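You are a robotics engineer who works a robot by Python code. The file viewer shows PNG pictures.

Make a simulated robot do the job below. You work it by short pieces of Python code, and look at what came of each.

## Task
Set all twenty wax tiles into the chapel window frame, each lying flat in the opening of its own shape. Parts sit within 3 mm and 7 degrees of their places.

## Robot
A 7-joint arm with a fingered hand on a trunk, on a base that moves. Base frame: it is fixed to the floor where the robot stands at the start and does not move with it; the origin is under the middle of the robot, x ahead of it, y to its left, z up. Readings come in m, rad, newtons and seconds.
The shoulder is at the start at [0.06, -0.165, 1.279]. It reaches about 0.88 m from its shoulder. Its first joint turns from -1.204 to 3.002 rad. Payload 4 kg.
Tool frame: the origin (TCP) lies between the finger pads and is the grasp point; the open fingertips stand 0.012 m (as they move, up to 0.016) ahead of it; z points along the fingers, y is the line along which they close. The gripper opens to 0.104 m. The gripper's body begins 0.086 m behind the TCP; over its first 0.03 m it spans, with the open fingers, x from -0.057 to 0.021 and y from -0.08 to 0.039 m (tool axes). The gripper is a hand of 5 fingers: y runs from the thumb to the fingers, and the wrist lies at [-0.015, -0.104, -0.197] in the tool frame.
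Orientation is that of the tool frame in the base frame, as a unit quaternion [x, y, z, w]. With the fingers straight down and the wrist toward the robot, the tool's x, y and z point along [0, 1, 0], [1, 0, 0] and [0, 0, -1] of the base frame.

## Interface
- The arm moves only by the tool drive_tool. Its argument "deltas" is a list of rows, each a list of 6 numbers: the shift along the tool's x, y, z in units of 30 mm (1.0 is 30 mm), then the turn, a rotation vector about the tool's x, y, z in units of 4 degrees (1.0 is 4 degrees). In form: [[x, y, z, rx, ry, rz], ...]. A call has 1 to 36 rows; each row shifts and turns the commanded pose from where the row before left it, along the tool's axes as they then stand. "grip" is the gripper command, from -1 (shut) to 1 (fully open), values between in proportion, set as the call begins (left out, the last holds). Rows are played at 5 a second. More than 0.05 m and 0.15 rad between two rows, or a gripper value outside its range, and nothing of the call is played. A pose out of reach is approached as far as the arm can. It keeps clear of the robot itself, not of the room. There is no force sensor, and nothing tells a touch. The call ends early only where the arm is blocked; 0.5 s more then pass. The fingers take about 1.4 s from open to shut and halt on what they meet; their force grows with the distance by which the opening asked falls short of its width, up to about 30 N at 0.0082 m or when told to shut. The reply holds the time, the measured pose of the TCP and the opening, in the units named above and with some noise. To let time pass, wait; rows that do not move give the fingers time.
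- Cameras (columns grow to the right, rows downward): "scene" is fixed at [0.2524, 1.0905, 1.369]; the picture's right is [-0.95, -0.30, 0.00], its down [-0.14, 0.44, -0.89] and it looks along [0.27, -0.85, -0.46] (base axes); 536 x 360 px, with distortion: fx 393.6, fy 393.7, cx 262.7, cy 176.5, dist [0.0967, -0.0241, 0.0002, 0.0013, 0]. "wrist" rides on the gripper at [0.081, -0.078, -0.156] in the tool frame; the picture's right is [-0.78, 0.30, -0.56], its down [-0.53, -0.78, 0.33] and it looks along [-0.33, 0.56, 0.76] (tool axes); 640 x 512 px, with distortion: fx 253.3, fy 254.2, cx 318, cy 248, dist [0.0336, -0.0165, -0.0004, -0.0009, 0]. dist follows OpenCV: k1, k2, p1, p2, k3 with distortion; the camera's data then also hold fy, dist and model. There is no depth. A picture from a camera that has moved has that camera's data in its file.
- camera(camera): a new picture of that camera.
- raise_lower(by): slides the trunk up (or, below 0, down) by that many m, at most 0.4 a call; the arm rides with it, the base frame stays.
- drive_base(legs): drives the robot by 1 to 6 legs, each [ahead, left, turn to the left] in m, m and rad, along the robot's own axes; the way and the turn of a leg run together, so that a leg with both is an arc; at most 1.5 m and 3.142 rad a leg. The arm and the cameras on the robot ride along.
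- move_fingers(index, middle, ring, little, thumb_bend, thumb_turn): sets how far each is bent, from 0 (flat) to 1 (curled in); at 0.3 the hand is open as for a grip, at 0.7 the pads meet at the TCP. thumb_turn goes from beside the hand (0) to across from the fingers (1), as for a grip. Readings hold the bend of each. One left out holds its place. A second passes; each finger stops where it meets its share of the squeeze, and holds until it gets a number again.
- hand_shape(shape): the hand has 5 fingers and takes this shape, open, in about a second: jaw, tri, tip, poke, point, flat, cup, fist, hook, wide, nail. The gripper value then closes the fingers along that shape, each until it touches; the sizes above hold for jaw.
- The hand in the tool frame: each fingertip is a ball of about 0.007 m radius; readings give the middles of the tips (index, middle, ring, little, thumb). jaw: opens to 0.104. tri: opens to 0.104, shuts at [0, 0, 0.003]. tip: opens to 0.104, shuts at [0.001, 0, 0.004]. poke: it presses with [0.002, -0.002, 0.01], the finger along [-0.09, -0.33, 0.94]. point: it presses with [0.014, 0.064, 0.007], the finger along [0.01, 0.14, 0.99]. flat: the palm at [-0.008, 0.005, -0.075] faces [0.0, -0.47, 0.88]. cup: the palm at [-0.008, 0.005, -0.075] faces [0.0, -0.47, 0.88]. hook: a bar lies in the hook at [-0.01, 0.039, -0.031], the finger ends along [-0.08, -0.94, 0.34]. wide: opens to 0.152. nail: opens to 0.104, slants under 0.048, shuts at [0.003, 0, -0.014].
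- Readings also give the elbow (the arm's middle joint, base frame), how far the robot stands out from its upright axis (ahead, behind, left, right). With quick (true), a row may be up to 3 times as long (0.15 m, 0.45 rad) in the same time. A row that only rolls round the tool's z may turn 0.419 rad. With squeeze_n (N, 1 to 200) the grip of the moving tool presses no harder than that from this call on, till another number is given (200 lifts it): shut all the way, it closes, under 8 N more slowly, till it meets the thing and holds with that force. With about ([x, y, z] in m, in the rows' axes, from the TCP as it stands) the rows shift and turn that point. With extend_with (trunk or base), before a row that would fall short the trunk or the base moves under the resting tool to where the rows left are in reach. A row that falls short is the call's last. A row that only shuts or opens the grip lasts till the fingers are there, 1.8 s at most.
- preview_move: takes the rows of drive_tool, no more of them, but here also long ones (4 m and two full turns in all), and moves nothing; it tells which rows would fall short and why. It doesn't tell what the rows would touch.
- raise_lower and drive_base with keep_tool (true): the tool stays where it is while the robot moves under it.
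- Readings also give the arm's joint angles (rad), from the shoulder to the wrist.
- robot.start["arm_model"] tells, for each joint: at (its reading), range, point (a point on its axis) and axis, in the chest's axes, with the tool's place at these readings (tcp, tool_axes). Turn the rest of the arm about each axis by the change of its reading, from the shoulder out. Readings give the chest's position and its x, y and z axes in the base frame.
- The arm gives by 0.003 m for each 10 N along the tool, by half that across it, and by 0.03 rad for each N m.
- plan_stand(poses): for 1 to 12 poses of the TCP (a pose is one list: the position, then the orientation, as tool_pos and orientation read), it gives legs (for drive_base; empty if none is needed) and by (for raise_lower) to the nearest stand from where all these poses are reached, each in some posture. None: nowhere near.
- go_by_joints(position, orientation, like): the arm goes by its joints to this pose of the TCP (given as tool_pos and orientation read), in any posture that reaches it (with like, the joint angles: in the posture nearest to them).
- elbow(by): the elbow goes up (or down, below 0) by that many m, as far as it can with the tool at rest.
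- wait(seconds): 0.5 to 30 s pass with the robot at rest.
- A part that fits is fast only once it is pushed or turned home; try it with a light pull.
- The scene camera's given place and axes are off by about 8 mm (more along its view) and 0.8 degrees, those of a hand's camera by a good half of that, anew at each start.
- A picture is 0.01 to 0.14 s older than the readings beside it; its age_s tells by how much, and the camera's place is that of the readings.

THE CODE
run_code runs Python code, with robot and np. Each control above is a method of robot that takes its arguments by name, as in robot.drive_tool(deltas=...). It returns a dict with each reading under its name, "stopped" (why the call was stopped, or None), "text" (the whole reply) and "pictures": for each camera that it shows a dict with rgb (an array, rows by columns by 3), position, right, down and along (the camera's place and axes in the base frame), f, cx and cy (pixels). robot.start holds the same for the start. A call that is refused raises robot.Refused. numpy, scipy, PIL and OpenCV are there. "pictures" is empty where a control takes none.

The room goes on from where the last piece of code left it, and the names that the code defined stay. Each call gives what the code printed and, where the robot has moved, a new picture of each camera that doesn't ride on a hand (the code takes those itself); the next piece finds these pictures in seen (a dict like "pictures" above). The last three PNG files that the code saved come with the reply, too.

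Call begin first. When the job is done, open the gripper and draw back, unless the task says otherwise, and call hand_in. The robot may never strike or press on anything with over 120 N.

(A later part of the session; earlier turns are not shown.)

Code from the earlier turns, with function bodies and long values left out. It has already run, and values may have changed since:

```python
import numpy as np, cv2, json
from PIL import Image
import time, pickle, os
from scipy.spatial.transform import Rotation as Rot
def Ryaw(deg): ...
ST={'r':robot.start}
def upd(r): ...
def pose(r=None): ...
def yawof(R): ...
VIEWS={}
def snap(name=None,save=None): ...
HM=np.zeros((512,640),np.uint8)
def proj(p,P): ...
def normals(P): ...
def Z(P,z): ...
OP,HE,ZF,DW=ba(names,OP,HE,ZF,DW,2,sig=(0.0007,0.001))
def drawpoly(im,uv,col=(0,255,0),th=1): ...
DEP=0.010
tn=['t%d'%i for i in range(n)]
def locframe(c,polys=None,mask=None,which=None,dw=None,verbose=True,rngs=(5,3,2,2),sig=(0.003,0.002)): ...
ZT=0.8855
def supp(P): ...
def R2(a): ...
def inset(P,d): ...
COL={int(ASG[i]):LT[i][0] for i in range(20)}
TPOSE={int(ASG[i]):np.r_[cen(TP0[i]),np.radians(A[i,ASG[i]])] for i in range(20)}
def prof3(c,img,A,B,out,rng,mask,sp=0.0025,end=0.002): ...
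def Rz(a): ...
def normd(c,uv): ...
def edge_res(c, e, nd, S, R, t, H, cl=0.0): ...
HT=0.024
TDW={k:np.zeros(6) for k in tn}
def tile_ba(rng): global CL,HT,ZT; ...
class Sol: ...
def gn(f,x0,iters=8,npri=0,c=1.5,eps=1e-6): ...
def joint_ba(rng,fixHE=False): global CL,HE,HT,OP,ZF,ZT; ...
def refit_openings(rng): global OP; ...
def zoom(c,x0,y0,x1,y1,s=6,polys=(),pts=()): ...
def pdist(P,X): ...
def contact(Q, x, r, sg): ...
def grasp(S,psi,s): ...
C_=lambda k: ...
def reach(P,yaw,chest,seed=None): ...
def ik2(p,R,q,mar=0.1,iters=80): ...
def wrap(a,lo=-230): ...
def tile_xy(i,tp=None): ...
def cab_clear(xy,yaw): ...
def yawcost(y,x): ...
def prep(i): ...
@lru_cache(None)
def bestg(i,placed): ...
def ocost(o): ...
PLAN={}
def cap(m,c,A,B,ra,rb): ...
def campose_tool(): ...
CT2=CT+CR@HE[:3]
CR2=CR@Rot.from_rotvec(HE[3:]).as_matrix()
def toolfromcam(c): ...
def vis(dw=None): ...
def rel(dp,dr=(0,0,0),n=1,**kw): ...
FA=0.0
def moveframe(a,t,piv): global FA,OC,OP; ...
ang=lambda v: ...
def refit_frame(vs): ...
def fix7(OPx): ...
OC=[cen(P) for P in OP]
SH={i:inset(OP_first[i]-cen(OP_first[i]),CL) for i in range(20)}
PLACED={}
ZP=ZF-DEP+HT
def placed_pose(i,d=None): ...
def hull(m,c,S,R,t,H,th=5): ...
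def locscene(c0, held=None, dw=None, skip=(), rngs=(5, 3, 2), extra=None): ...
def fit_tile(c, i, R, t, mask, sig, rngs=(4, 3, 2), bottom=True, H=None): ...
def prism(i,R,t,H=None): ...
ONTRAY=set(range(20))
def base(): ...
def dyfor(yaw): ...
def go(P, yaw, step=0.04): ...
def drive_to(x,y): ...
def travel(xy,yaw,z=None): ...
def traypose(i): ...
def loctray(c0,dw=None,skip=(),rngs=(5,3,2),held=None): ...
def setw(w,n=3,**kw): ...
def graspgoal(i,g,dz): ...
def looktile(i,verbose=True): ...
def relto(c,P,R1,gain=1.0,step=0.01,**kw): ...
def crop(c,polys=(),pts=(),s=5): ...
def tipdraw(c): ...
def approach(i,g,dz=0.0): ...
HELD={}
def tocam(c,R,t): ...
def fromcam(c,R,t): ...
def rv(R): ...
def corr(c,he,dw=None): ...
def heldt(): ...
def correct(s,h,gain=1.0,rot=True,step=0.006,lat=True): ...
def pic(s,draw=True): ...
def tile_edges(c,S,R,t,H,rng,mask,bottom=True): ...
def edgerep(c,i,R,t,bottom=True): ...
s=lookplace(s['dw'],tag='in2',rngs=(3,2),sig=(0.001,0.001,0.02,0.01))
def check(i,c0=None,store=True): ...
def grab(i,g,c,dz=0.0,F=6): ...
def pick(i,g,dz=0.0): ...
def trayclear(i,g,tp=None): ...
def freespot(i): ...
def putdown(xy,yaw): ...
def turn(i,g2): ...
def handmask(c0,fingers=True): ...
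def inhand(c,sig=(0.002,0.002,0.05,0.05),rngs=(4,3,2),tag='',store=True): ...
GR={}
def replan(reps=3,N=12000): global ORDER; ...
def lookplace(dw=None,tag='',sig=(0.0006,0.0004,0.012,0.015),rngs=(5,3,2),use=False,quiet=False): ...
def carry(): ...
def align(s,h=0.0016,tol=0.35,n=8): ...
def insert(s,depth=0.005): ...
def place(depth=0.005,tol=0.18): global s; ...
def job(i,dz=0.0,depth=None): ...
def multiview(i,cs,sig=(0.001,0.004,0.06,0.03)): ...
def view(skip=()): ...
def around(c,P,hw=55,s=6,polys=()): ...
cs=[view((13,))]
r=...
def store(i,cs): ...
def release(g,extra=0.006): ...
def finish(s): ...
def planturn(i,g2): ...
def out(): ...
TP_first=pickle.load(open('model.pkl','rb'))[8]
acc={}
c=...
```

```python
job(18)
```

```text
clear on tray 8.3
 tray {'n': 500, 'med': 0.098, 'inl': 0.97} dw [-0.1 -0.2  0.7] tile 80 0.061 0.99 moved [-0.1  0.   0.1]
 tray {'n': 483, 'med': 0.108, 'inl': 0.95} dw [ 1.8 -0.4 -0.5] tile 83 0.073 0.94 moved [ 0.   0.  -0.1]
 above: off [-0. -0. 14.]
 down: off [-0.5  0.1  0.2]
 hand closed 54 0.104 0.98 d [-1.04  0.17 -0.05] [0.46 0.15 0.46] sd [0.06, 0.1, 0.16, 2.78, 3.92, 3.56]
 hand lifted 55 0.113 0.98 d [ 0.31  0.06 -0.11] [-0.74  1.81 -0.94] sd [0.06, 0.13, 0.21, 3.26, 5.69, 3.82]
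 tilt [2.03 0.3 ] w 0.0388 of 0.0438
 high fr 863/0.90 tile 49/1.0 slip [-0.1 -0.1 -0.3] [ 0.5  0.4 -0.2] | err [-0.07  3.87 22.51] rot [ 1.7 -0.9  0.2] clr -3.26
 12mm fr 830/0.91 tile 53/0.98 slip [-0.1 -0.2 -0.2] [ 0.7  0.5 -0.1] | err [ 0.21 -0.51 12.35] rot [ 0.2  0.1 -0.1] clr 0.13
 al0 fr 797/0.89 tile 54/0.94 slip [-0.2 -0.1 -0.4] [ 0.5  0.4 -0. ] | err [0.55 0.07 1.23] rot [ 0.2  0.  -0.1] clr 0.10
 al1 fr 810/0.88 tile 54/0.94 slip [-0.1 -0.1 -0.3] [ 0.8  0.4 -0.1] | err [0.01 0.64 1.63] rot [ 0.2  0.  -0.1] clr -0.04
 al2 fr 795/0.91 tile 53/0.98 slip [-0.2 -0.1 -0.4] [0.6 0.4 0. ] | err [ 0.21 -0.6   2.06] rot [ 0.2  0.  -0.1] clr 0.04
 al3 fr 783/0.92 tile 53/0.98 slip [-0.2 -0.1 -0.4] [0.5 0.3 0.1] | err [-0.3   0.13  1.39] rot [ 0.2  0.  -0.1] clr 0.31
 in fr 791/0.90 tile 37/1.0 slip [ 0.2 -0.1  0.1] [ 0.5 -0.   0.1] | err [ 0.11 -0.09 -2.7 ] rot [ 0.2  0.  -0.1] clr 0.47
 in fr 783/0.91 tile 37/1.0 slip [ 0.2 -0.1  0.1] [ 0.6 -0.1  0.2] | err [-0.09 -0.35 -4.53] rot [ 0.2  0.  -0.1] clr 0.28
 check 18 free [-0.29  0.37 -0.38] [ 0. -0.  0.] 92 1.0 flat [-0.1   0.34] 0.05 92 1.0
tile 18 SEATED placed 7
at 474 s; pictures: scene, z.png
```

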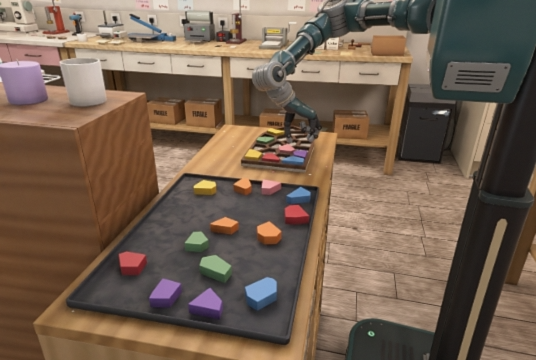

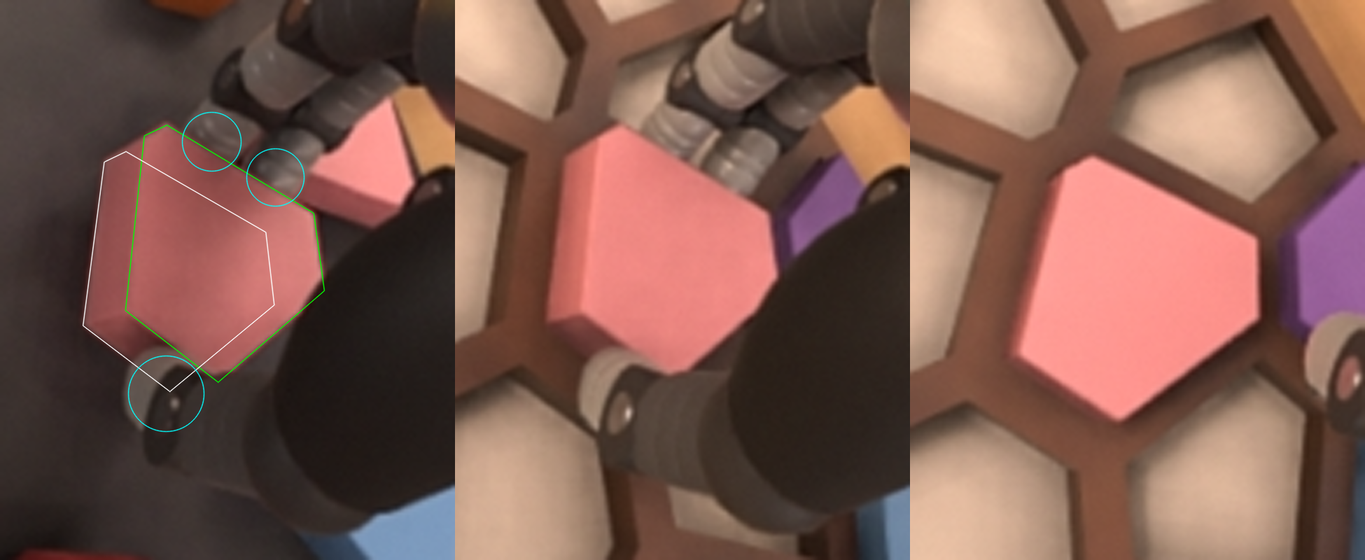

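```python
job(9)
```

```text
turn 9 q0 11 pick -87 put -2 then -96 spot [0.52 0.34] 0.068
 tray {'n': 263, 'med': 0.159, 'inl': 0.86} dw [ 0.5  0.  -0.5] tile 82 0.175 0.87 moved [-0.1  0.2 -0.1]
 tray {'n': 265, 'med': 0.151, 'inl': 0.86} dw [0.3 0.8 0.2] tile 82 0.187 0.78 moved [-0.1  0.1  0.1]
 above: off [ 0.6 -0.2 13.9]
 down: off [ 0.3  0.8 -0.4]
 hand closed 57 0.136 0.89 d [-0.26  1.82 -0.39] [ 0.17 -0.2   0.93] sd [0.08, 0.1, 0.17, 4.03, 2.82, 2.78]
 hand lifted 54 0.118 0.96 d [-0.06 -0.09 -0.31] [-0.14 -0.58  0.18] sd [0.1, 0.11, 0.21, 6.45, 3.52, 3.38]
 tilt [-0.68 -0.19] w 0.0395 of 0.0442
 put at h 0.3
 tray {'n': 442, 'med': 0.143, 'inl': 0.9} dw [ 0.6 -0.4 -0.4] tile 80 0.081 1.0 moved [-0.   0.3 -0.2]
clear on tray 37.5
 tray {'n': 470, 'med': 0.125, 'inl': 0.96} dw [-1.3 -0.3 -0.2] tile 76 0.109 0.97 moved [ 0.  -0.  -0.1]
 tray {'n': 445, 'med': 0.142, 'inl': 0.94} dw [ 0.3 -0.1  0.7] tile 69 0.147 0.97 moved [-0.  0. -0.]
 above: off [ 0.5 -1.4 14.1]
 down: off [ 0.6 -0.1 -0.3]
 hand closed 52 0.107 0.94 d [ 0.11  1.17 -0.3 ] [ 0.3  -0.02  1.01] sd [0.08, 0.09, 0.17, 3.48, 2.87, 3.1]
 hand lifted 53 0.089 0.91 d [-0.14  0.07 -0.34] [-0.05  0.03 -0.18] sd [0.1, 0.1, 0.23, 4.52, 3.47, 3.09]
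 tilt [ 0.27 -0.78] w 0.0299 of 0.0358
 high* fr 779/0.87 tile 41/0.93 slip [ 0.4 -0.2 -0.2] [ 1.9  0.1 -0.2] | err [ 1.19 -0.05 23.05] rot [ 2.2  1.  -0. ] clr -0.56
 12mm fr 774/0.85 tile 42/0.9 slip [ 0.   0.2 -0. ] [-0.1  0.   0.5] | err [-0.31  0.39 11.91] rot [ 0.1 -0.1 -0.5] clr 0.11
 al0 fr 748/0.82 tile 51/0.78 slip [-0.2  0.4  0. ] [-1.3 -0.1 -0.3] | err [-0.96  0.17  1.02] rot [ 0.2 -0.1  0. ] clr -0.30
 al1 fr 744/0.82 tile 51/0.84 slip [-0.3  0.6 -0.1] [-2.7 -1.3 -1.6] | err [0.39 0.12 1.13] rot [ 0.2 -0.1  0. ] clr 0.26
 in fr 748/0.81 tile 31/0.84 slip [-0.4 -0.1  0.2] [-2.1 -1.6 -0. ] | err [ 0.79 -0.54 -1.14] rot [ 0.2 -0.1  0. ] clr -0.15
 in fr 743/0.81 tile 32/0.69 slip [-1.1  1.3  1.9] [-0.5 -1.7 -1.2] | err [-0.23  0.22 -5.18] rot [ 0.2 -0.  -0. ] clr 0.43
 CAUGHT? up 2.0 tilt 2.2
at 538 s; pictures: scene, z.png
```

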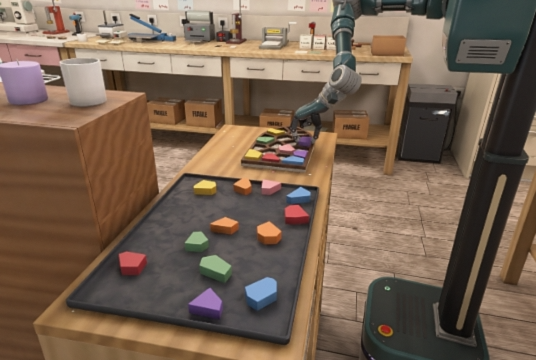

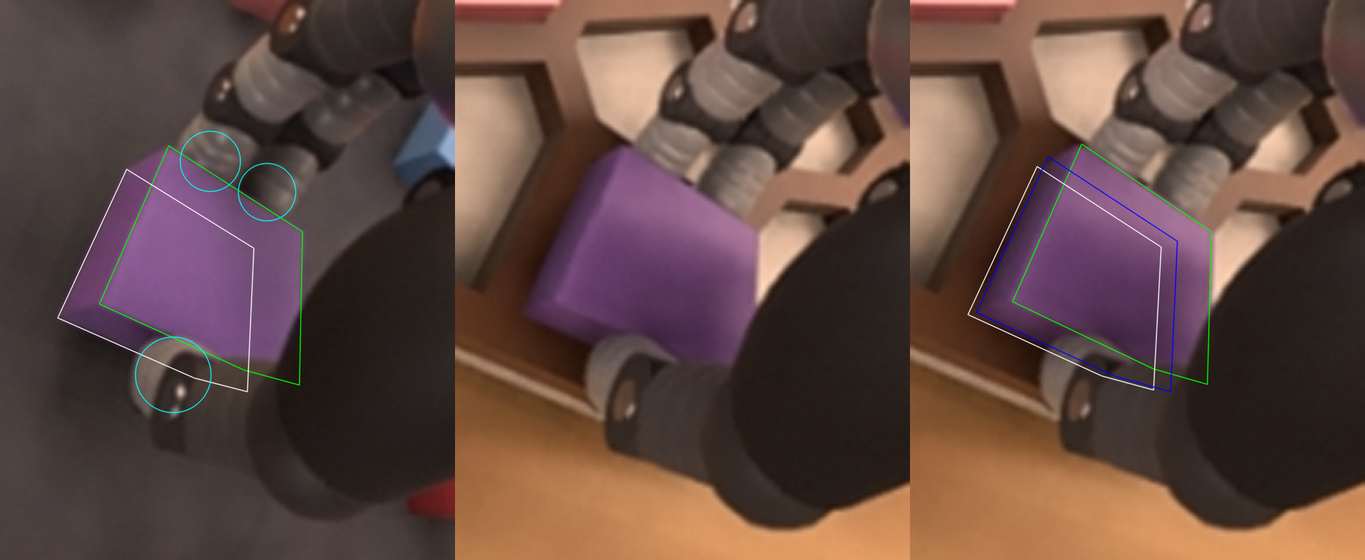

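```python
s=lookplace(s['dw'],tag='vert',rngs=(3,2),sig=(0.0002,0.003,0.03,0.01))
def insert(s,depth=0.005):
    for h in([-0.002,-depth] if depth>0.003 else [-depth]):
        correct(s,h,rot=False,gain=0.6,step=0.002)
        s=lookplace(s['dw'],tag='in',rngs=(3,2),sig=(0.0002,0.003,0.03,0.01))
        if not s['good'] or s['slip'][2]>1.1 or np.abs(s['srot'][:2]).max()>3 or s['err'][2]>h*1000+1.5:
            print(' CAUGHT?');return False,s
    return True,s
if s['slip'][2]<1: finish(s);out()
DEP=0.0104;ZP=ZF-DEP+HT
for k in PLACED:
    x,n_,inl=multiview(k,ST['cs']);print(k,np.round(x[:3]*1000,2),np.round(np.degrees(x[3:]),1),n_,round(inl,2),np.round(PLACED[k][:2]*1000,2),round(np.degrees(PLACED[k][2]),1))
```

```text
vert fr 741/0.79 tile 32/0.72 slip [-0.   0.  -0.4] [-2.9 -1.4 -0.9] | err [-0.18  0.22 -5.09] rot [ 0.2 -0.   0. ] clr 0.43
 check 9 free [ 0.03  0.31 -0.31] [0.9 1.  0.6] 73 1.0 flat [-0.14  0.49] 0.39 73 0.93
tile 9 SEATED placed 8
0 [-0.33 -0.15  0.55] [0.1 0.  0.6] 131 0.99 [-0.02  0.37] 0.6
4 [-0.08 -0.08  0.  ] [ 0.2 -0.1  0.1] 11 1.0 [0.28 0.13] -0.4
2 [-0.18  0.47  0.12] [-0.3  0.8  0.4] 105 0.97 [0.02 0.44] 0.8
13 [ 0.11 -0.41 -0.14] [ 0.1  0.4 -0.2] 112 1.0 [-0.28 -0.32] -0.3
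12 [ 0.61  0.18 -0.32] [-0.9 -0.5  0.3] 74 1.0 [0.61 0.22] 0.6
11 [ 0.04  0.32 -0.12] [-0.4  0.3 -0.2] 85 1.0 [-0.29  0.34] -0.6
18 [-0.3   0.41  0.32] [0.6 0.4 0.3] 105 1.0 [-0.11  0.34] 0.1
9 [0.03 0.31 0.09] [0.9 1.  0.6] 73 1.0 [-0.15  0.48] 0.4
at 544 s; pictures: scene, z.png
```

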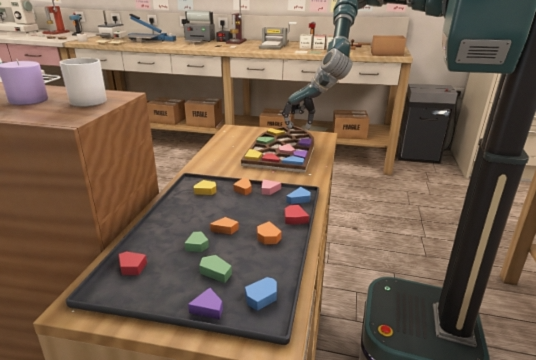

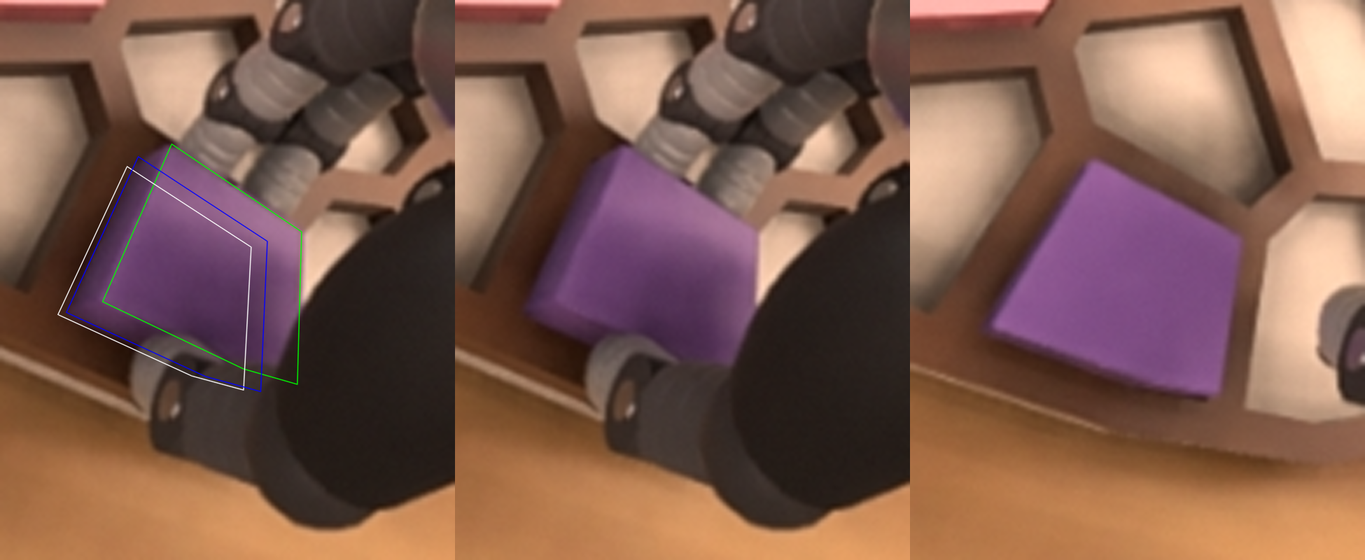

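```python
ALLV=[]
def refresh(cs):
    for c in cs: c['have']=set(PLACED);ALLV.append(c)
    msg=[]
    for k in list(PLACED):
        vs=[c for c in ALLV if k in c['have']][-6:]
        try:x,n_,inl=multiview(k,vs,(0.001,0.00005,0.0005,0.03))
        except Exception: continue
        if n_>50 and inl>0.7: PLACED[k]=np.r_[R2(-FA)@x[:2],x[5]]
        if n_>50 and inl<0.8: msg.append((k,n_,round(inl,2)))
    if msg:print(' poor fits',msg)
refresh(ST['cs'])
def job(i,dz=0.0,depth=None):
    g=PLAN[i];P,y=graspgoal(i,g,0)
    if yawcost(y,P[0])>50 or cab_clear(P[:2],y)<0.015 or trayclear(i,g)<2.5: turn(i,g)
    print('clear on tray %.1f'%trayclear(i,g));assert trayclear(i,g)>2.5
    pick(i,g,dz);ok=place(depth or 0.005);out()
    if ok:refresh(ST['cs'])
    return ok
job(6)
```

```text
clear on tray 24.0
 tray {'n': 264, 'med': 0.127, 'inl': 0.96} dw [ 1.  -0.3 -0.9] tile 86 0.116 0.98 moved [ 0.2 -0.1  0.1]
 tray {'n': 248, 'med': 0.121, 'inl': 0.95} dw [ 0.8 -0.3 -1. ] tile 81 0.128 0.96 moved [ 0.  -0.1 -0. ]
 above: off [ 0.6 -0.3 14.5]
 down: off [ 0.1  0.1 -0.6]
 hand closed 53 0.073 0.96 d [ 0.69  1.06 -0.08] [ 0.2  -0.27  1.27] sd [0.09, 0.08, 0.18, 3.29, 3.03, 2.49]
 hand lifted 54 0.089 0.93 d [-0.04 -0.08 -0.04] [ 0.67 -0.74 -0.01] sd [0.12, 0.1, 0.25, 4.21, 3.74, 2.56]
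 tilt [-1.07 -0.86] w 0.0272 of 0.0332
 high* fr 812/0.98 tile 44/0.89 slip [-0.2 -0.2 -0.5] [ 0.4 -0.7 -0.4] | err [ 0.98 -0.79 21.54] rot [ 0.6  0.5 -0.5] clr -0.71
 12mm fr 780/0.97 tile 48/0.9 slip [ 0.1  0.1 -0.3] [-0.3 -0.2  0.1] | err [-0.6   0.3  11.61] rot [0.2 0.3 0. ] clr 0.13
 al0 fr 743/0.94 tile 50/0.8 slip [ 0.1  0.  -0.2] [-0.1 -0.   0.3] | err [0.03 0.6  1.72] rot [-0.1 -0.2  0. ] clr 0.10
 al1 fr 739/0.95 tile 50/0.84 slip [ 0.1  0.  -0.2] [-0.2 -0.   0.3] | err [0.08 0.56 1.8 ] rot [-0.1 -0.2  0. ] clr 0.16
 al2 fr 733/0.95 tile 53/0.94 slip [ 0.3 -0.1  0.2] [-2.1 -1.2  1.4] | err [-0.15  0.29  1.43] rot [-0.1 -0.2  0. ] clr 0.31
 in fr 731/0.92 tile 30/1.0 slip [0.  0.2 0.3] [-2.3 -1.6  0.7] | err [-0.09 -0.16 -2.44] rot [-0.1 -0.2  0. ] clr 0.45
 in fr 719/0.94 tile 28/0.96 slip [0.  0.5 0.1] [-3.2 -3.1  0.4] | err [ 0.18  0.1  -4.34] rot [-0.1 -0.2  0. ] clr 0.43
 CAUGHT?
at 583 s; pictures: scene, z.png
```

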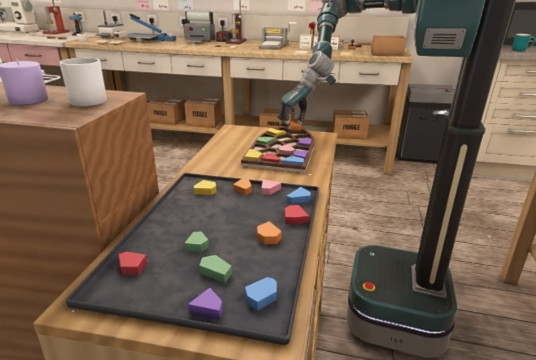

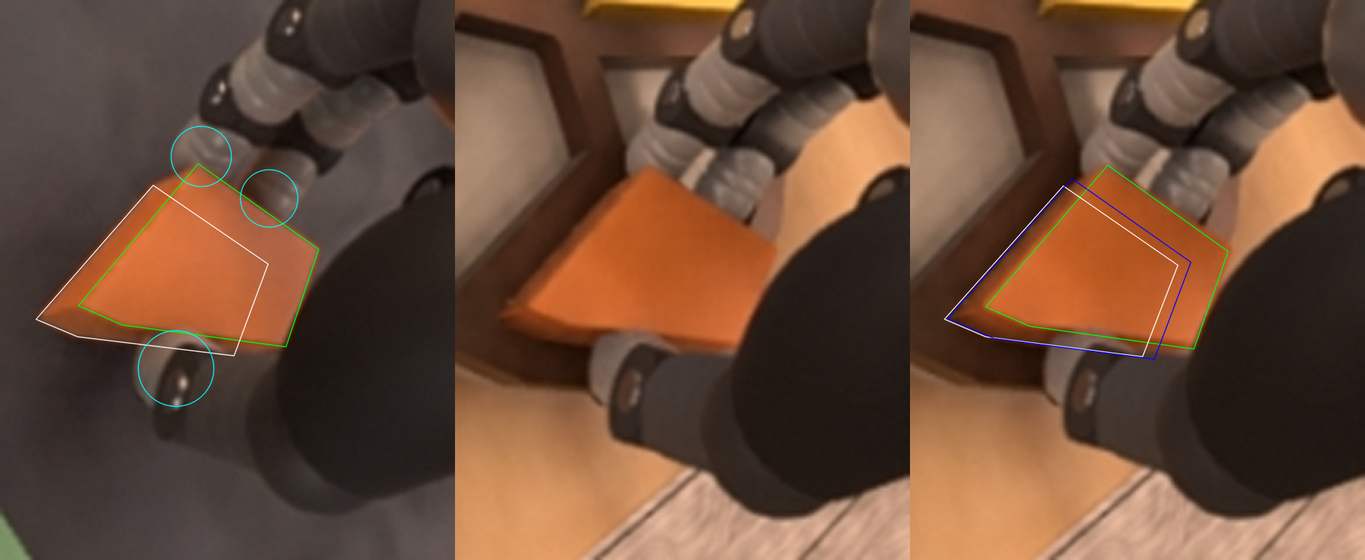

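```python
s=lookplace(s['dw'],tag='vert',rngs=(3,2),sig=(0.0002,0.003,0.03,0.01))
edgerep(s['c'],6,s['R'],s['t']);print(ST['r']['grip_width'],ST['r']['fingertips'])
c=s['c'];Image.fromarray(np.hstack([zoom(c,258,262,358,342,9),zoom(c,258,262,358,342,9,prism(6,s['R'],s['t'])+[(Z(OP[6],ZF),(0,0,255))])])).save('z.png')
```

```text
vert fr 720/0.93 tile 28/0.89 slip [0.  0.6 0.1] [-3.  -3.1  0.4] | err [ 0.18  0.06 -4.32] rot [-0.1 -0.2  0. ] clr 0.45
  edges 0/1:n13 1.01(s20) 0/2:n16 -1.10(s18) 1/1:n3 0.27(s24) 1/2:n2 -1.28(s8) 2/1:n2 -0.37(s31) 2/2:n5 0.29(s17) 4/0:n4 1.60(s10)
0.0277 [[0.0094, 0.021, 0.0052], [-0.0088, 0.0203, 0.0023], [-0.0248, -0.005, -0.0651], [-0.0366, -0.0059, -0.0716], [0.0, -0.0246, 0.0027]]
at 584 s; pictures: scene, z.png
```

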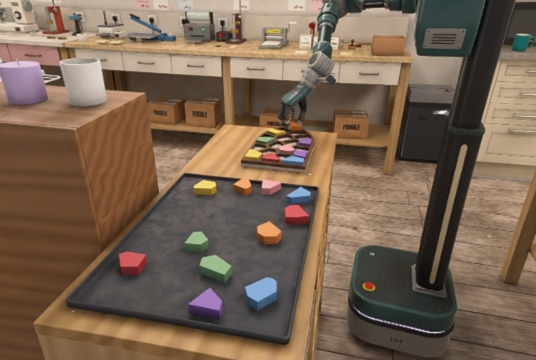

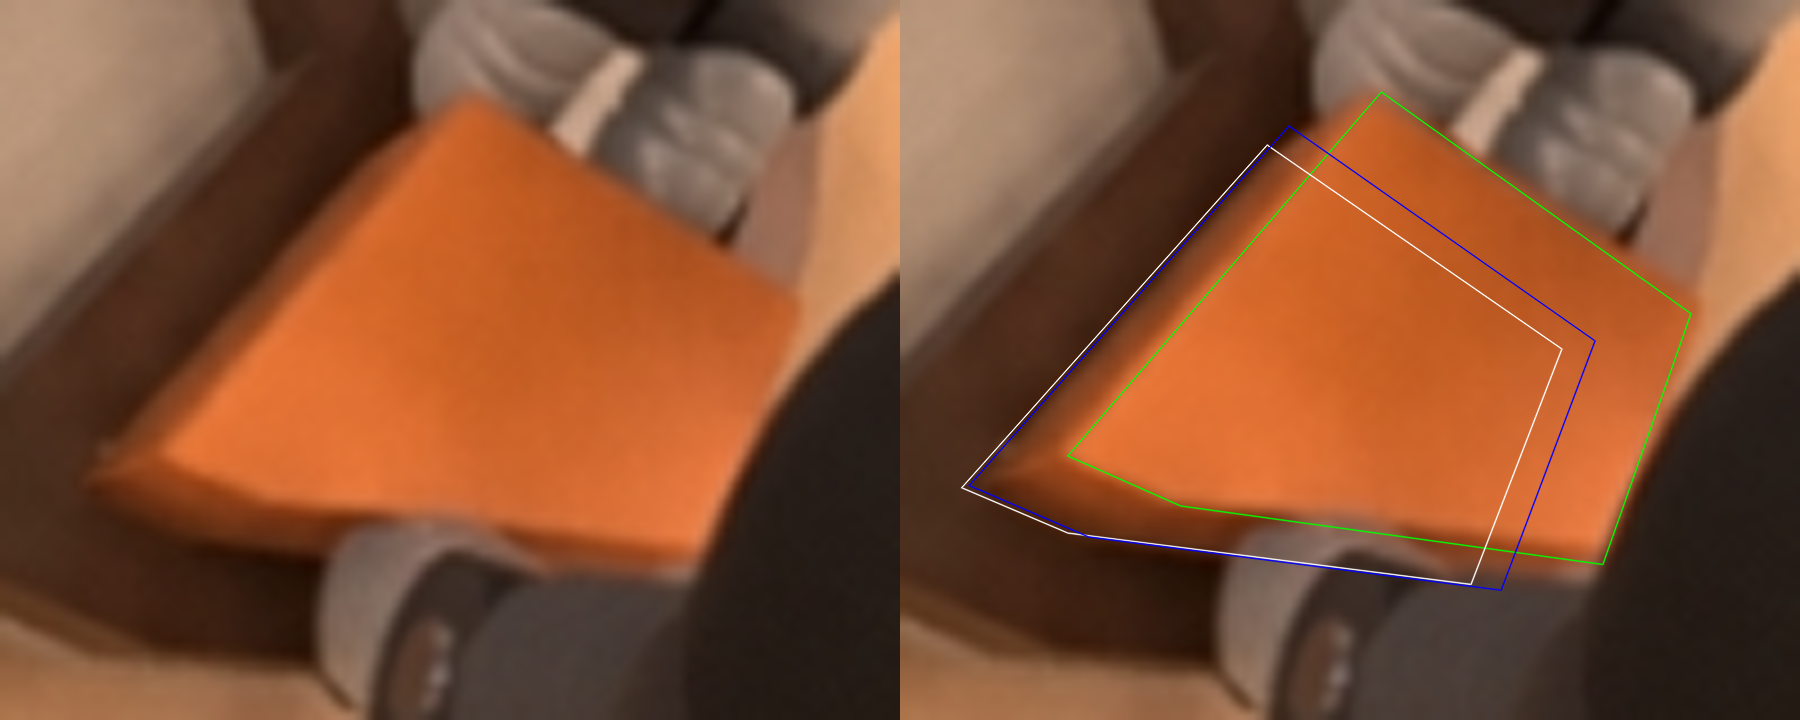

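```python
def fit_tile(c,i,R,t,mask,sig,rngs=(4,3,2),bottom=True,H=None):
    H=H or HT;x=np.zeros(7);sg=np.array([sig[0],sig[0],sig[1],sig[2],sig[2],sig[3],0.00015])
    P=lambda x:(Rot.from_rotvec(x[3:6]).as_matrix()@R,t+x[:3])
    for rng in rngs:
        e=tile_edges(c,SH[i],*P(x),H,rng,mask,bottom)
        if len(e)<8:return R,t,dict(n=len(e),med=9,inl=0)
        nd=normd(c,e[:,2:4])
        s=gn(lambda x:np.r_[(edge_res(c,e,nd,SH[i],*P(x),H)-x[6]*1000)/0.3,x/sg],x,iters=3,npri=7);x=s.x
    r=np.abs(s.fun[:-7]*0.3)
    return (*P(x),dict(n=len(r),med=round(float(np.median(r)),3),inl=round(float((r<0.4).mean()),2),sd='b%.2f'%(x[6]*1000)))
def relift():
    global s
    correct(s,0.012,rot=False,lat=False,step=0.004)
    c0=snap();dw,inf=locscene(c0,heldt(),s['dw']);c=corr(c0,HE,dw)
    R,t,inf=inhand(c,(0.001,0.001,0.07,0.04),(4,3,2),tag='relift')
    ST['pics'].append(crop(c,prism(HELD['i'],R,t),tipdraw(c)))
    s=lookplace(dw,tag='12mm')
relift();Image.fromarray(ST['pics'][-1]).save('z.png');print(ST['r']['grip_width'],ST['r']['fingertips'])
```

```text
hand relift 49 0.128 0.76 d [ 0.48  0.34 -0.31] [-0.66 -0.33  1.  ] sd b-0.07
 12mm fr 774/0.96 tile 49/0.84 slip [ 0.1 -0.  -0. ] [-0.2  0.  -0.2] | err [ 0.74  0.36 11.57] rot [-0.7 -0.6  1. ] clr -0.56
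0.0277 [[0.0095, 0.02, 0.0039], [-0.0094, 0.0215, 0.0039], [-0.0248, -0.005, -0.0651], [-0.0366, -0.0059, -0.0716], [0.0, -0.0246, 0.0027]]
at 586 s; pictures: scene, z.png
```

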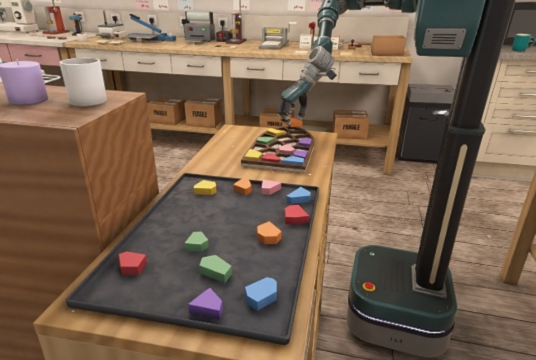

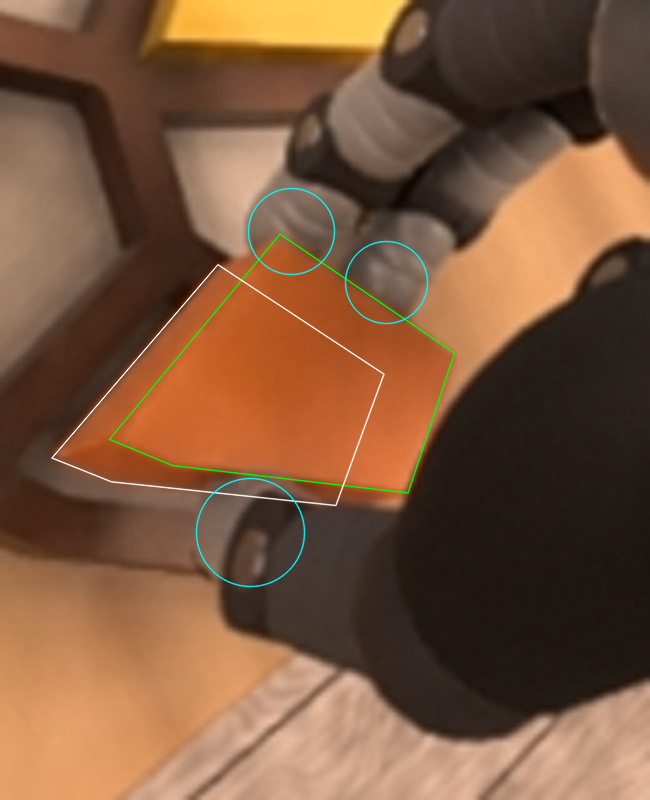

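```python
s=align(s,h=0.002,tol=0.25);ok,s=insert(s)
edgerep(s['c'],6,s['R'],s['t'])
ST['pics']+=[pic(s,False),pic(s)];out()
```

```text
al0 fr 748/0.94 tile 50/0.82 slip [-0.1  0.1 -0.1] [-0.7 -0.3 -0.1] | err [0.66 0.09 1.91] rot [ 0.1 -0.2  0. ] clr 0.07
 al1 fr 762/0.95 tile 53/0.77 slip [ 0.  -0.1  0.1] [-0.1  0.5  0. ] | err [-0.41 -0.48  2.6 ] rot [ 0.1 -0.2  0. ] clr 0.01
 al2 fr 755/0.94 tile 49/0.8 slip [ 0.  -0.1 -0. ] [ 0.1 -0.  -0.1] | err [-0.06  0.57  1.31] rot [ 0.1 -0.2  0. ] clr 0.10
 al3 fr 748/0.96 tile 53/0.79 slip [-0.1 -0.1  0. ] [-0.4  0.1 -0.1] | err [ 0.09 -0.66  1.95] rot [ 0.1 -0.2  0. ] clr 0.07
 al4 fr 754/0.95 tile 52/0.79 slip [-0. -0.  0.] [-0.2  0.  -0.1] | err [0.22 0.11 2.25] rot [ 0.1 -0.2  0. ] clr 0.40
 in fr 732/0.94 tile 30/0.9 slip [-0.   0.  -0.2] [-0.3  0.3  0.2] | err [ 0.16  0.4  -2.28] rot [ 0.1 -0.2  0. ] clr 0.28
 in fr 734/0.93 tile 29/0.86 slip [ 0.   0.  -0.1] [-0.5 -0.1  0.2] | err [-0.31 -0.09 -5.16] rot [ 0.1 -0.2  0. ] clr 0.35
  edges 0/1:n12 0.04(s13) 0/2:n16 -0.76(s20) 1/1:n3 0.25(s21) 1/2:n3 -1.32(s17) 2/1:n2 0.00(s32) 2/2:n5 -0.50(s18) 4/0:n3 0.00(s9)
at 595 s; pictures: scene, z.png
```

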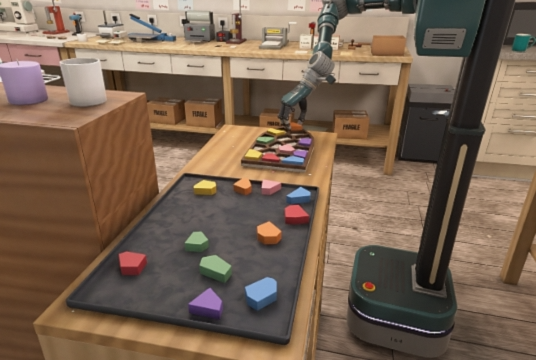

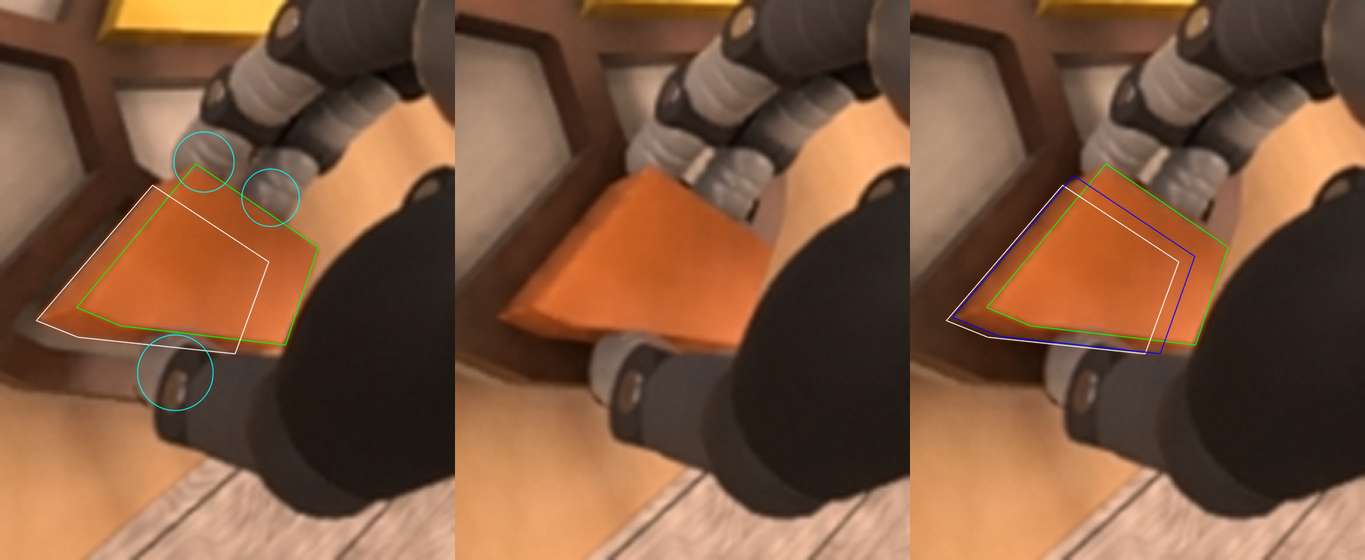

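```python
def align(s,h=0.002,tol=0.2,n=8):
    for k in range(n):
        correct(s,h,gain=1.0 if k==0 else 0.7,rot=(k==0 or abs(s['er'][2])>0.3 or np.abs(s['er'][:2]).max()>1.0))
        s=lookplace(s['dw'],tag='al%d'%k,rngs=(3,2),use=True)
        if s['clr']>tol:break
    return s
def insert(s,depth=0.005):
    for h in([-0.002,-depth] if depth>0.003 else [-depth]):
        correct(s,h,rot=False,gain=0.6,step=0.002)
        s=lookplace(s['dw'],tag='in',rngs=(3,2),sig=(0.0002,0.003,0.03,0.01))
        if not s['good'] or s['slip'][2]>1.1 or np.abs(s['srot'][:2]).max()>2.6 or s['err'][2]>h*1000+1.5:
            print(' CAUGHT?');return False,s
    return True,s
if finish(s):
    refresh(ST['cs']);job(3)
```

```text
check 6 free [-0.62 -0.09 -0.18] [-0.9 -0.3  0.4] 45 1.0 flat [-0.65 -0.19] 0.51 45 1.0
tile 6 SEATED placed 9
clear on tray 35.2
 tray {'n': 296, 'med': 0.132, 'inl': 0.92} dw [-0.8 -0.7  0.4] tile 85 0.059 0.99 moved [-0.  -0.1  0.1]
 tray {'n': 283, 'med': 0.118, 'inl': 0.9} dw [0.9 0.4 1.2] tile 86 0.07 0.99 moved [ 0.  -0.  -0.1]
 above: off [ 0.2 -0.3 13.9]
 down: off [-0.1 -0.6  2.4]
 hand closed 35 0.075 0.94 d [-1.77 -0.92  0.02] [ 0.03 -0.1   1.51] sd b-0.00
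 hand lifted 36 0.081 0.92 d [-0.29  1.02 -0.  ] [ 0.77 -2.05  0.39] sd b-0.02
 tilt [-2.14 -1.76] w 0.0423 of 0.0436
 high* fr 613/0.97 tile 34/0.85 slip [ 0.8  1.2 -0.2] [ 0.  -0.3 -0.4] | err [ 0.68  1.42 20.99] rot [ 1.9  0.4 -0.3] clr -0.70
 12mm* fr 607/0.97 tile 29/0.83 slip [-0.  0. -0.] [-0.5 -0.5 -1.1] | err [ 0.76  0.65 12.6 ] rot [-0.5 -0.6 -1.2] clr -0.56
 al0* fr 554/0.97 tile 30/0.77 slip [-0.4 -0.6  0.1] [-1.1 -0.   0.9] | err [ 0.7  -0.88  1.84] rot [-1.   0.2  0.8] clr -0.48
 al1 fr 557/0.97 tile 30/0.63 slip [-0.   0.2 -0. ] [ 0.3 -0.2 -0.2] | err [ 0.55 -0.16  1.75] rot [-0.3 -0.   0.3] clr -0.03
 al2* fr 564/0.98 tile 34/0.97 slip [-0.2  0.8 -0.1] [ 0.8 -0.4 -1.6] | err [0.52 0.89 1.61] rot [ 0.5 -0.4 -1.3] clr -0.62
 al3 fr 571/0.98 tile 32/0.44 slip [-1.2  0.   0.1] [ 1.9  0.1 -2.1] | err [-0.87 -0.06  2.16] rot [-0.1 -0.  -0.3] clr -0.24
 al4* fr 570/0.98 tile 29/0.76 slip [-0.9 -0.2 -0. ] [-1.  -0.3 -0.3] | err [-0.84 -0.48  2.71] rot [-1.1 -0.4 -0.6] clr -0.45
 al5 fr 585/0.97 tile 33/0.7 slip [-0.   0.2  0. ] [ 0.9  0.  -0.4] | err [-0.1   0.16  1.61] rot [-0.3 -0.   0.2] clr 0.39
 in fr 575/0.97 tile 16/0.75 slip [ 0.  -0.   1.4] [0.1 0.2 0. ] | err [ 0.66  0.05 -0.37] rot [-0.3 -0.2  0.1] clr -0.06
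 CAUGHT?
at 641 s; pictures: scene, z.png
```

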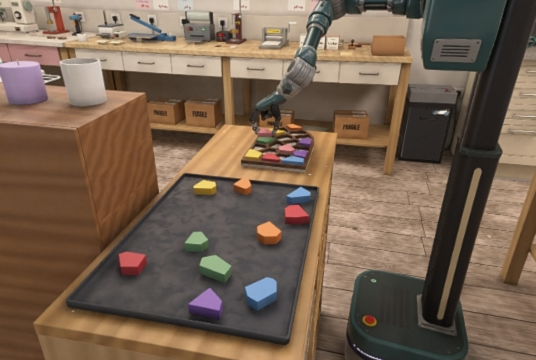

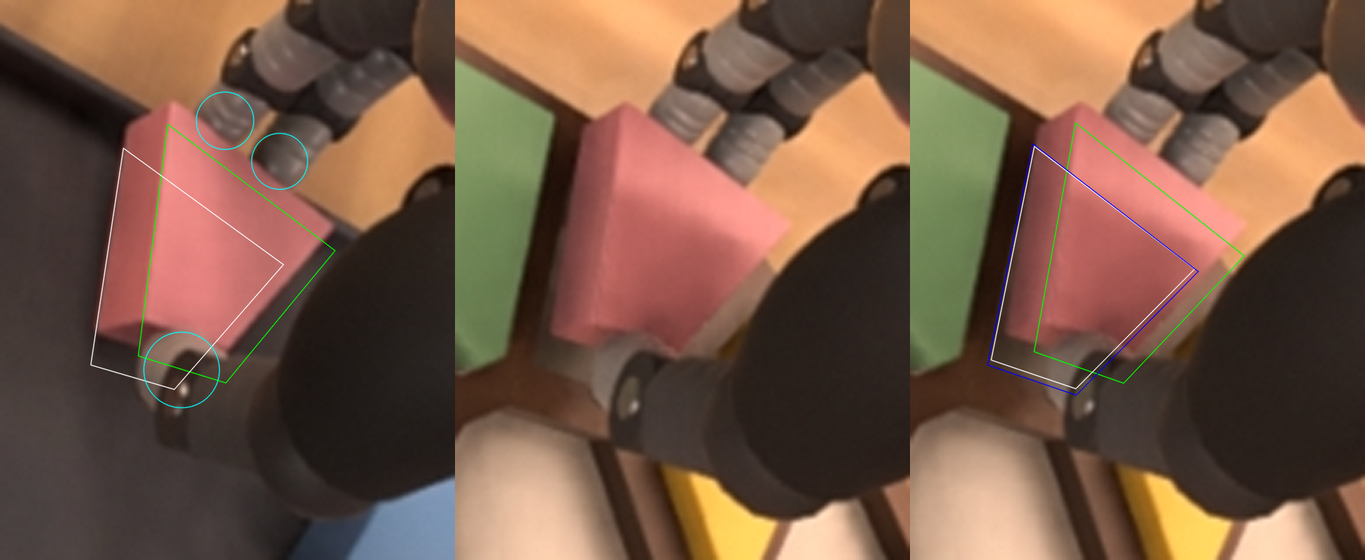

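```python
correct(s,0.018,rot=False,lat=False,step=0.004)
def colmask(c,i,R,t):
    # pixels of about the tile's chromaticity
    im=cv2.GaussianBlur(c['rgb'].astype(np.float32),(0,0),0.7)+8;ch=im/im.sum(2,keepdims=True)
    u=proj(c,t)[0].round().astype(int);ref=np.median(ch[u[1]-5:u[1]+6,u[0]-5:u[0]+6].reshape(-1,3),0)
    return np.linalg.norm(ch-ref,axis=2)
def search(c,i,R,t,mask,span=0.011,aspan=15):
    im=c['rgb'].astype(np.float32);im=cv2.GaussianBlur(im,(0,0),1.0)
    gx=cv2.Sobel(im,cv2.CV_32F,1,0)/8;gy=cv2.Sobel(im,cv2.CV_32F,0,1)/8
    D=colmask(c,i,R,t);S=SH[i];N,L=normals(S);best=[]
    for a in np.radians(np.arange(-aspan,aspan+0.1,2.5)):
        Ra=Rz(a)@R;T=Z(S,0)@Ra.T;P=[];Q=[];SIL=[]
        for j in range(len(S)):
            vis=(Ra@np.r_[N[j],0])@(c['position']-t-T[j])>0
            for f in np.linspace(0.1,0.9,max(1,int(L[j]/0.004))):
                p=T[j]+(T[(j+1)%len(S)]-T[j])*f-(Ra[:,2]*HT if vis else 0);P.append(p);Q.append(Ra@np.r_[N[j],0])
        P=np.array(P);Q=np.array(Q);g=np.arange(-span,span+1e-6,0.001);d=np.array([(x,y,0) for x in g for y in g])
        u=proj(c,(t+P[None]+d[:,None]).reshape(-1,3)).reshape(len(d),-1,2)
        n=proj(c,t+P+Q*0.001)-proj(c,t+P);n/=np.linalg.norm(n,axis=1,keepdims=True)
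        at=lambda A,uu:A[np.clip(uu[...,1].round().astype(int),0,511),np.clip(uu[...,0].round().astype(int),0,639)]
        free=at(mask,u)==0
        e=np.minimum(np.sqrt(((at(gx,u)*n[None,:,:1]+at(gy,u)*n[None,:,1:])**2).mean(-1)),12)/12
        ins=np.clip(1-at(D,u-2.5*n)/0.1,0,1);outs=np.clip(1-at(D,u+2.5*n)/0.1,0,1)
        sc=((e+ins-outs)*free).sum(1)/np.maximum(free.sum(1),len(P)*0.5)
        k=sc.argmax();best.append((sc[k],a,d[k]))
    sc,a,d=max(best,key=lambda b:b[0]);print(' search score %.2f shift'%sc,np.round(d[:2]*1000),'turn %.1f'%np.degrees(a))
    return Rz(a)@R,t+d
c0=snap();dw,inf=locscene(c0,heldt(),s['dw']);c=corr(c0,HE,dw);print(inf,np.round(dw*1000,1))
R,t=search(c,3,*fromcam(c,HELD['R'],HELD['t']),handmask(c,False));HELD['R'],HELD['t']=tocam(c,R,t)
R,t,inf=inhand(c,(0.002,0.001,0.06,0.05));print(ST['r']['grip_width'],ST['r']['fingertips'],CR2@HELD['t']+CT2,R[:,2])
Image.fromarray(crop(c,prism(3,R,t),tipdraw(c))).save('z.png')
```

```text
{'n': 621, 'med': 0.085, 'inl': 0.96} [-0.7  0.8 -0.5 -0.5 -0.4  0.5]
 search score 1.30 shift [6. 1.] turn 0.0
 hand  58 0.175 0.91 d [ 0.51  0.24 -0.42] [-1.05  0.47 -0.03] sd b0.02
0.0419 [[0.008, 0.0326, 0.004], [-0.0084, 0.0299, 0.0035], [-0.0249, -0.0047, -0.065], [-0.0367, -0.0061, -0.0705], [0.0, -0.024, 0.0035]] [0.00038722 0.00710437 0.00216934] [0.00728267 0.02359269 0.99969513]
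at 643 s; pictures: scene, z.png
```

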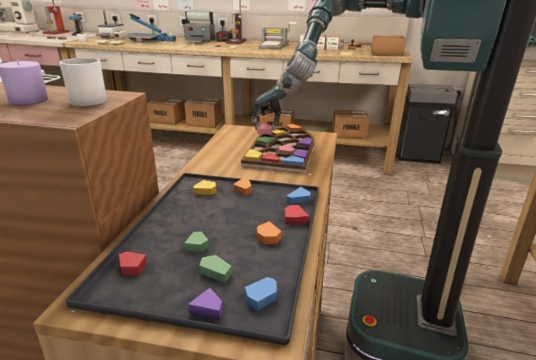

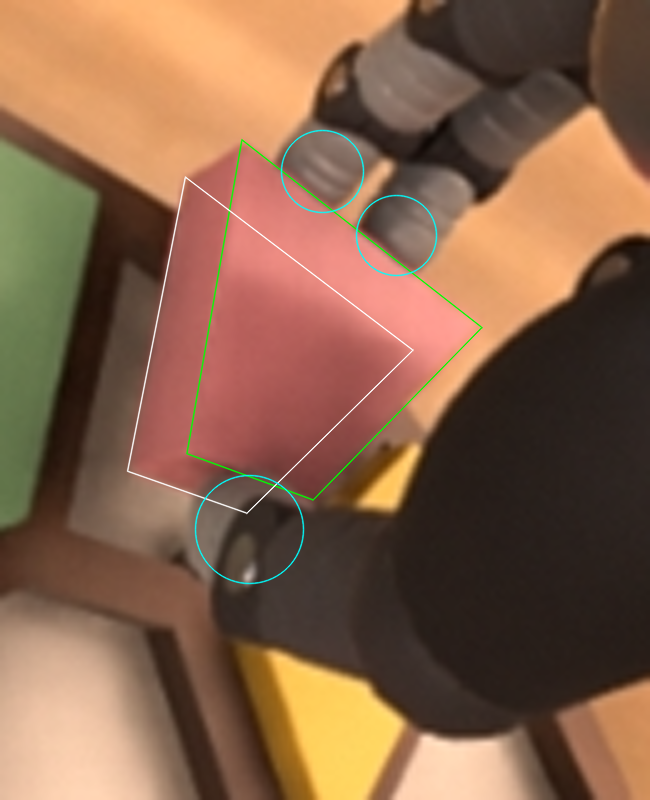

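```python
def grab(i,g,c,dz=0.0,F=6):
    P,yaw=graspgoal(i,g,dz);relto(c,P,Ryaw(yaw),step=0.007)
    c=looktile(i,False);P,yaw=graspgoal(i,g,dz);off=toolfromcam(c)[0]-P
    for k in range(2):
        if abs(off[2])>0.0007 or np.abs(off[:2]).max()>0.0013:
            relto(c,P,Ryaw(yaw),gain=0.8);c=looktile(i,False);off=toolfromcam(c)[0]-P
    print(' down: off',np.round(off*1000,1))
    HELD.clear();HELD['i']=i;HELD['g']=g
    upd(robot.drive_tool(deltas=[[0]*6],grip=-1,squeeze_n=F))
    c0=snap();dw,inf=loctray(c0,skip=(i,)) if len(ONTRAY)>1 else (np.zeros(6),dict(n=0))
    c1=corr(c0,HE,dw);R0,t0=traypose(i)
    if inf['n']<80: R0,t0=fromcam(c1,*tocam(c,R0,t0))
    R0,t0=search(c1,i,R0,t0,handmask(c1,False))
    HELD['R'],HELD['t']=tocam(c1,R0,t0)
    R,t,inf=inhand(c1,(0.002,0.00015,0.005,0.08),(3,2,2),tag='closed')
    if inf['inl']<0.7: R,t,inf=inhand(c1,(0.002,0.001,0.05,0.08),(4,3,2),tag='closed2')
    rel((0,0,0.016),n=3);c2=corr(snap(),HE);R,t,inf=inhand(c2,(0.0007,0.0003,0.02,0.03),tag='lifted');print(' tilt',np.round(np.degrees(R[:2,2]),2),'w',ST['r']['grip_width'],'of %.4f'%g['w'])
    ST['pics']=[crop(c2,prism(i,R,t),tipdraw(c2))]
    ONTRAY.discard(i)
    R3,t3=search(c2,i,R,t,handmask(c2,False))
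    if inf['inl']<0.7 or inf['n']<20 or ST['r']['grip_width']<g['w']-0.01 or np.linalg.norm(t3-t)>0.0025: out();raise RuntimeError('grasp doubtful')
s=lookplace(dw,tag='high');correct(s,0.012);s=lookplace(s['dw'],tag='12mm',use=True)
s=align(s);ok,s=insert(s)
if ok:
    if finish(s):refresh(ST['cs'])
else: ST['pics']+=[pic(s,False),pic(s)]
out()
```

```text
high fr 620/0.96 tile 58/0.9 slip [ 0.  -0.  -0.1] [-0.   0.1 -0.1] | err [ 6.69  1.38 16.  ] rot [-1.4  0.4  0.1] clr -5.98
 12mm fr 665/0.95 tile 59/0.86 slip [ 0.1 -0.1  0. ] [0.4 0.4 0.6] | err [ 0.06 -0.07 11.58] rot [ 0.1 -0.1  0.1] clr 0.52
 al0 fr 622/0.95 tile 66/0.74 slip [-0.1  0.1  0.1] [ 0.4 -0.1  0.4] | err [0.12 0.24 2.04] rot [ 0.2  0.1 -0.2] clr 0.36
 in fr 616/0.94 tile 46/0.89 slip [-0.1 -0.1  0.5] [0.8 0.2 1.1] | err [-0.57 -0.15 -1.87] rot [ 0.2  0.  -0.2] clr 0.05
 in fr 602/0.96 tile 45/0.84 slip [-0.  -0.   0.4] [ 0.3 -0.2  0.9] | err [ 0.08 -0.32 -5.82] rot [ 0.2  0.  -0.2] clr 0.31
 check 3 free [ 0.03 -0.25 -0.82] [ 0.4 -0.1  0.4] 98 0.99 flat [-0.26  0.07] 0.32 92 0.99
tile 3 SEATED placed 10
at 654 s; pictures: scene, z.png
```

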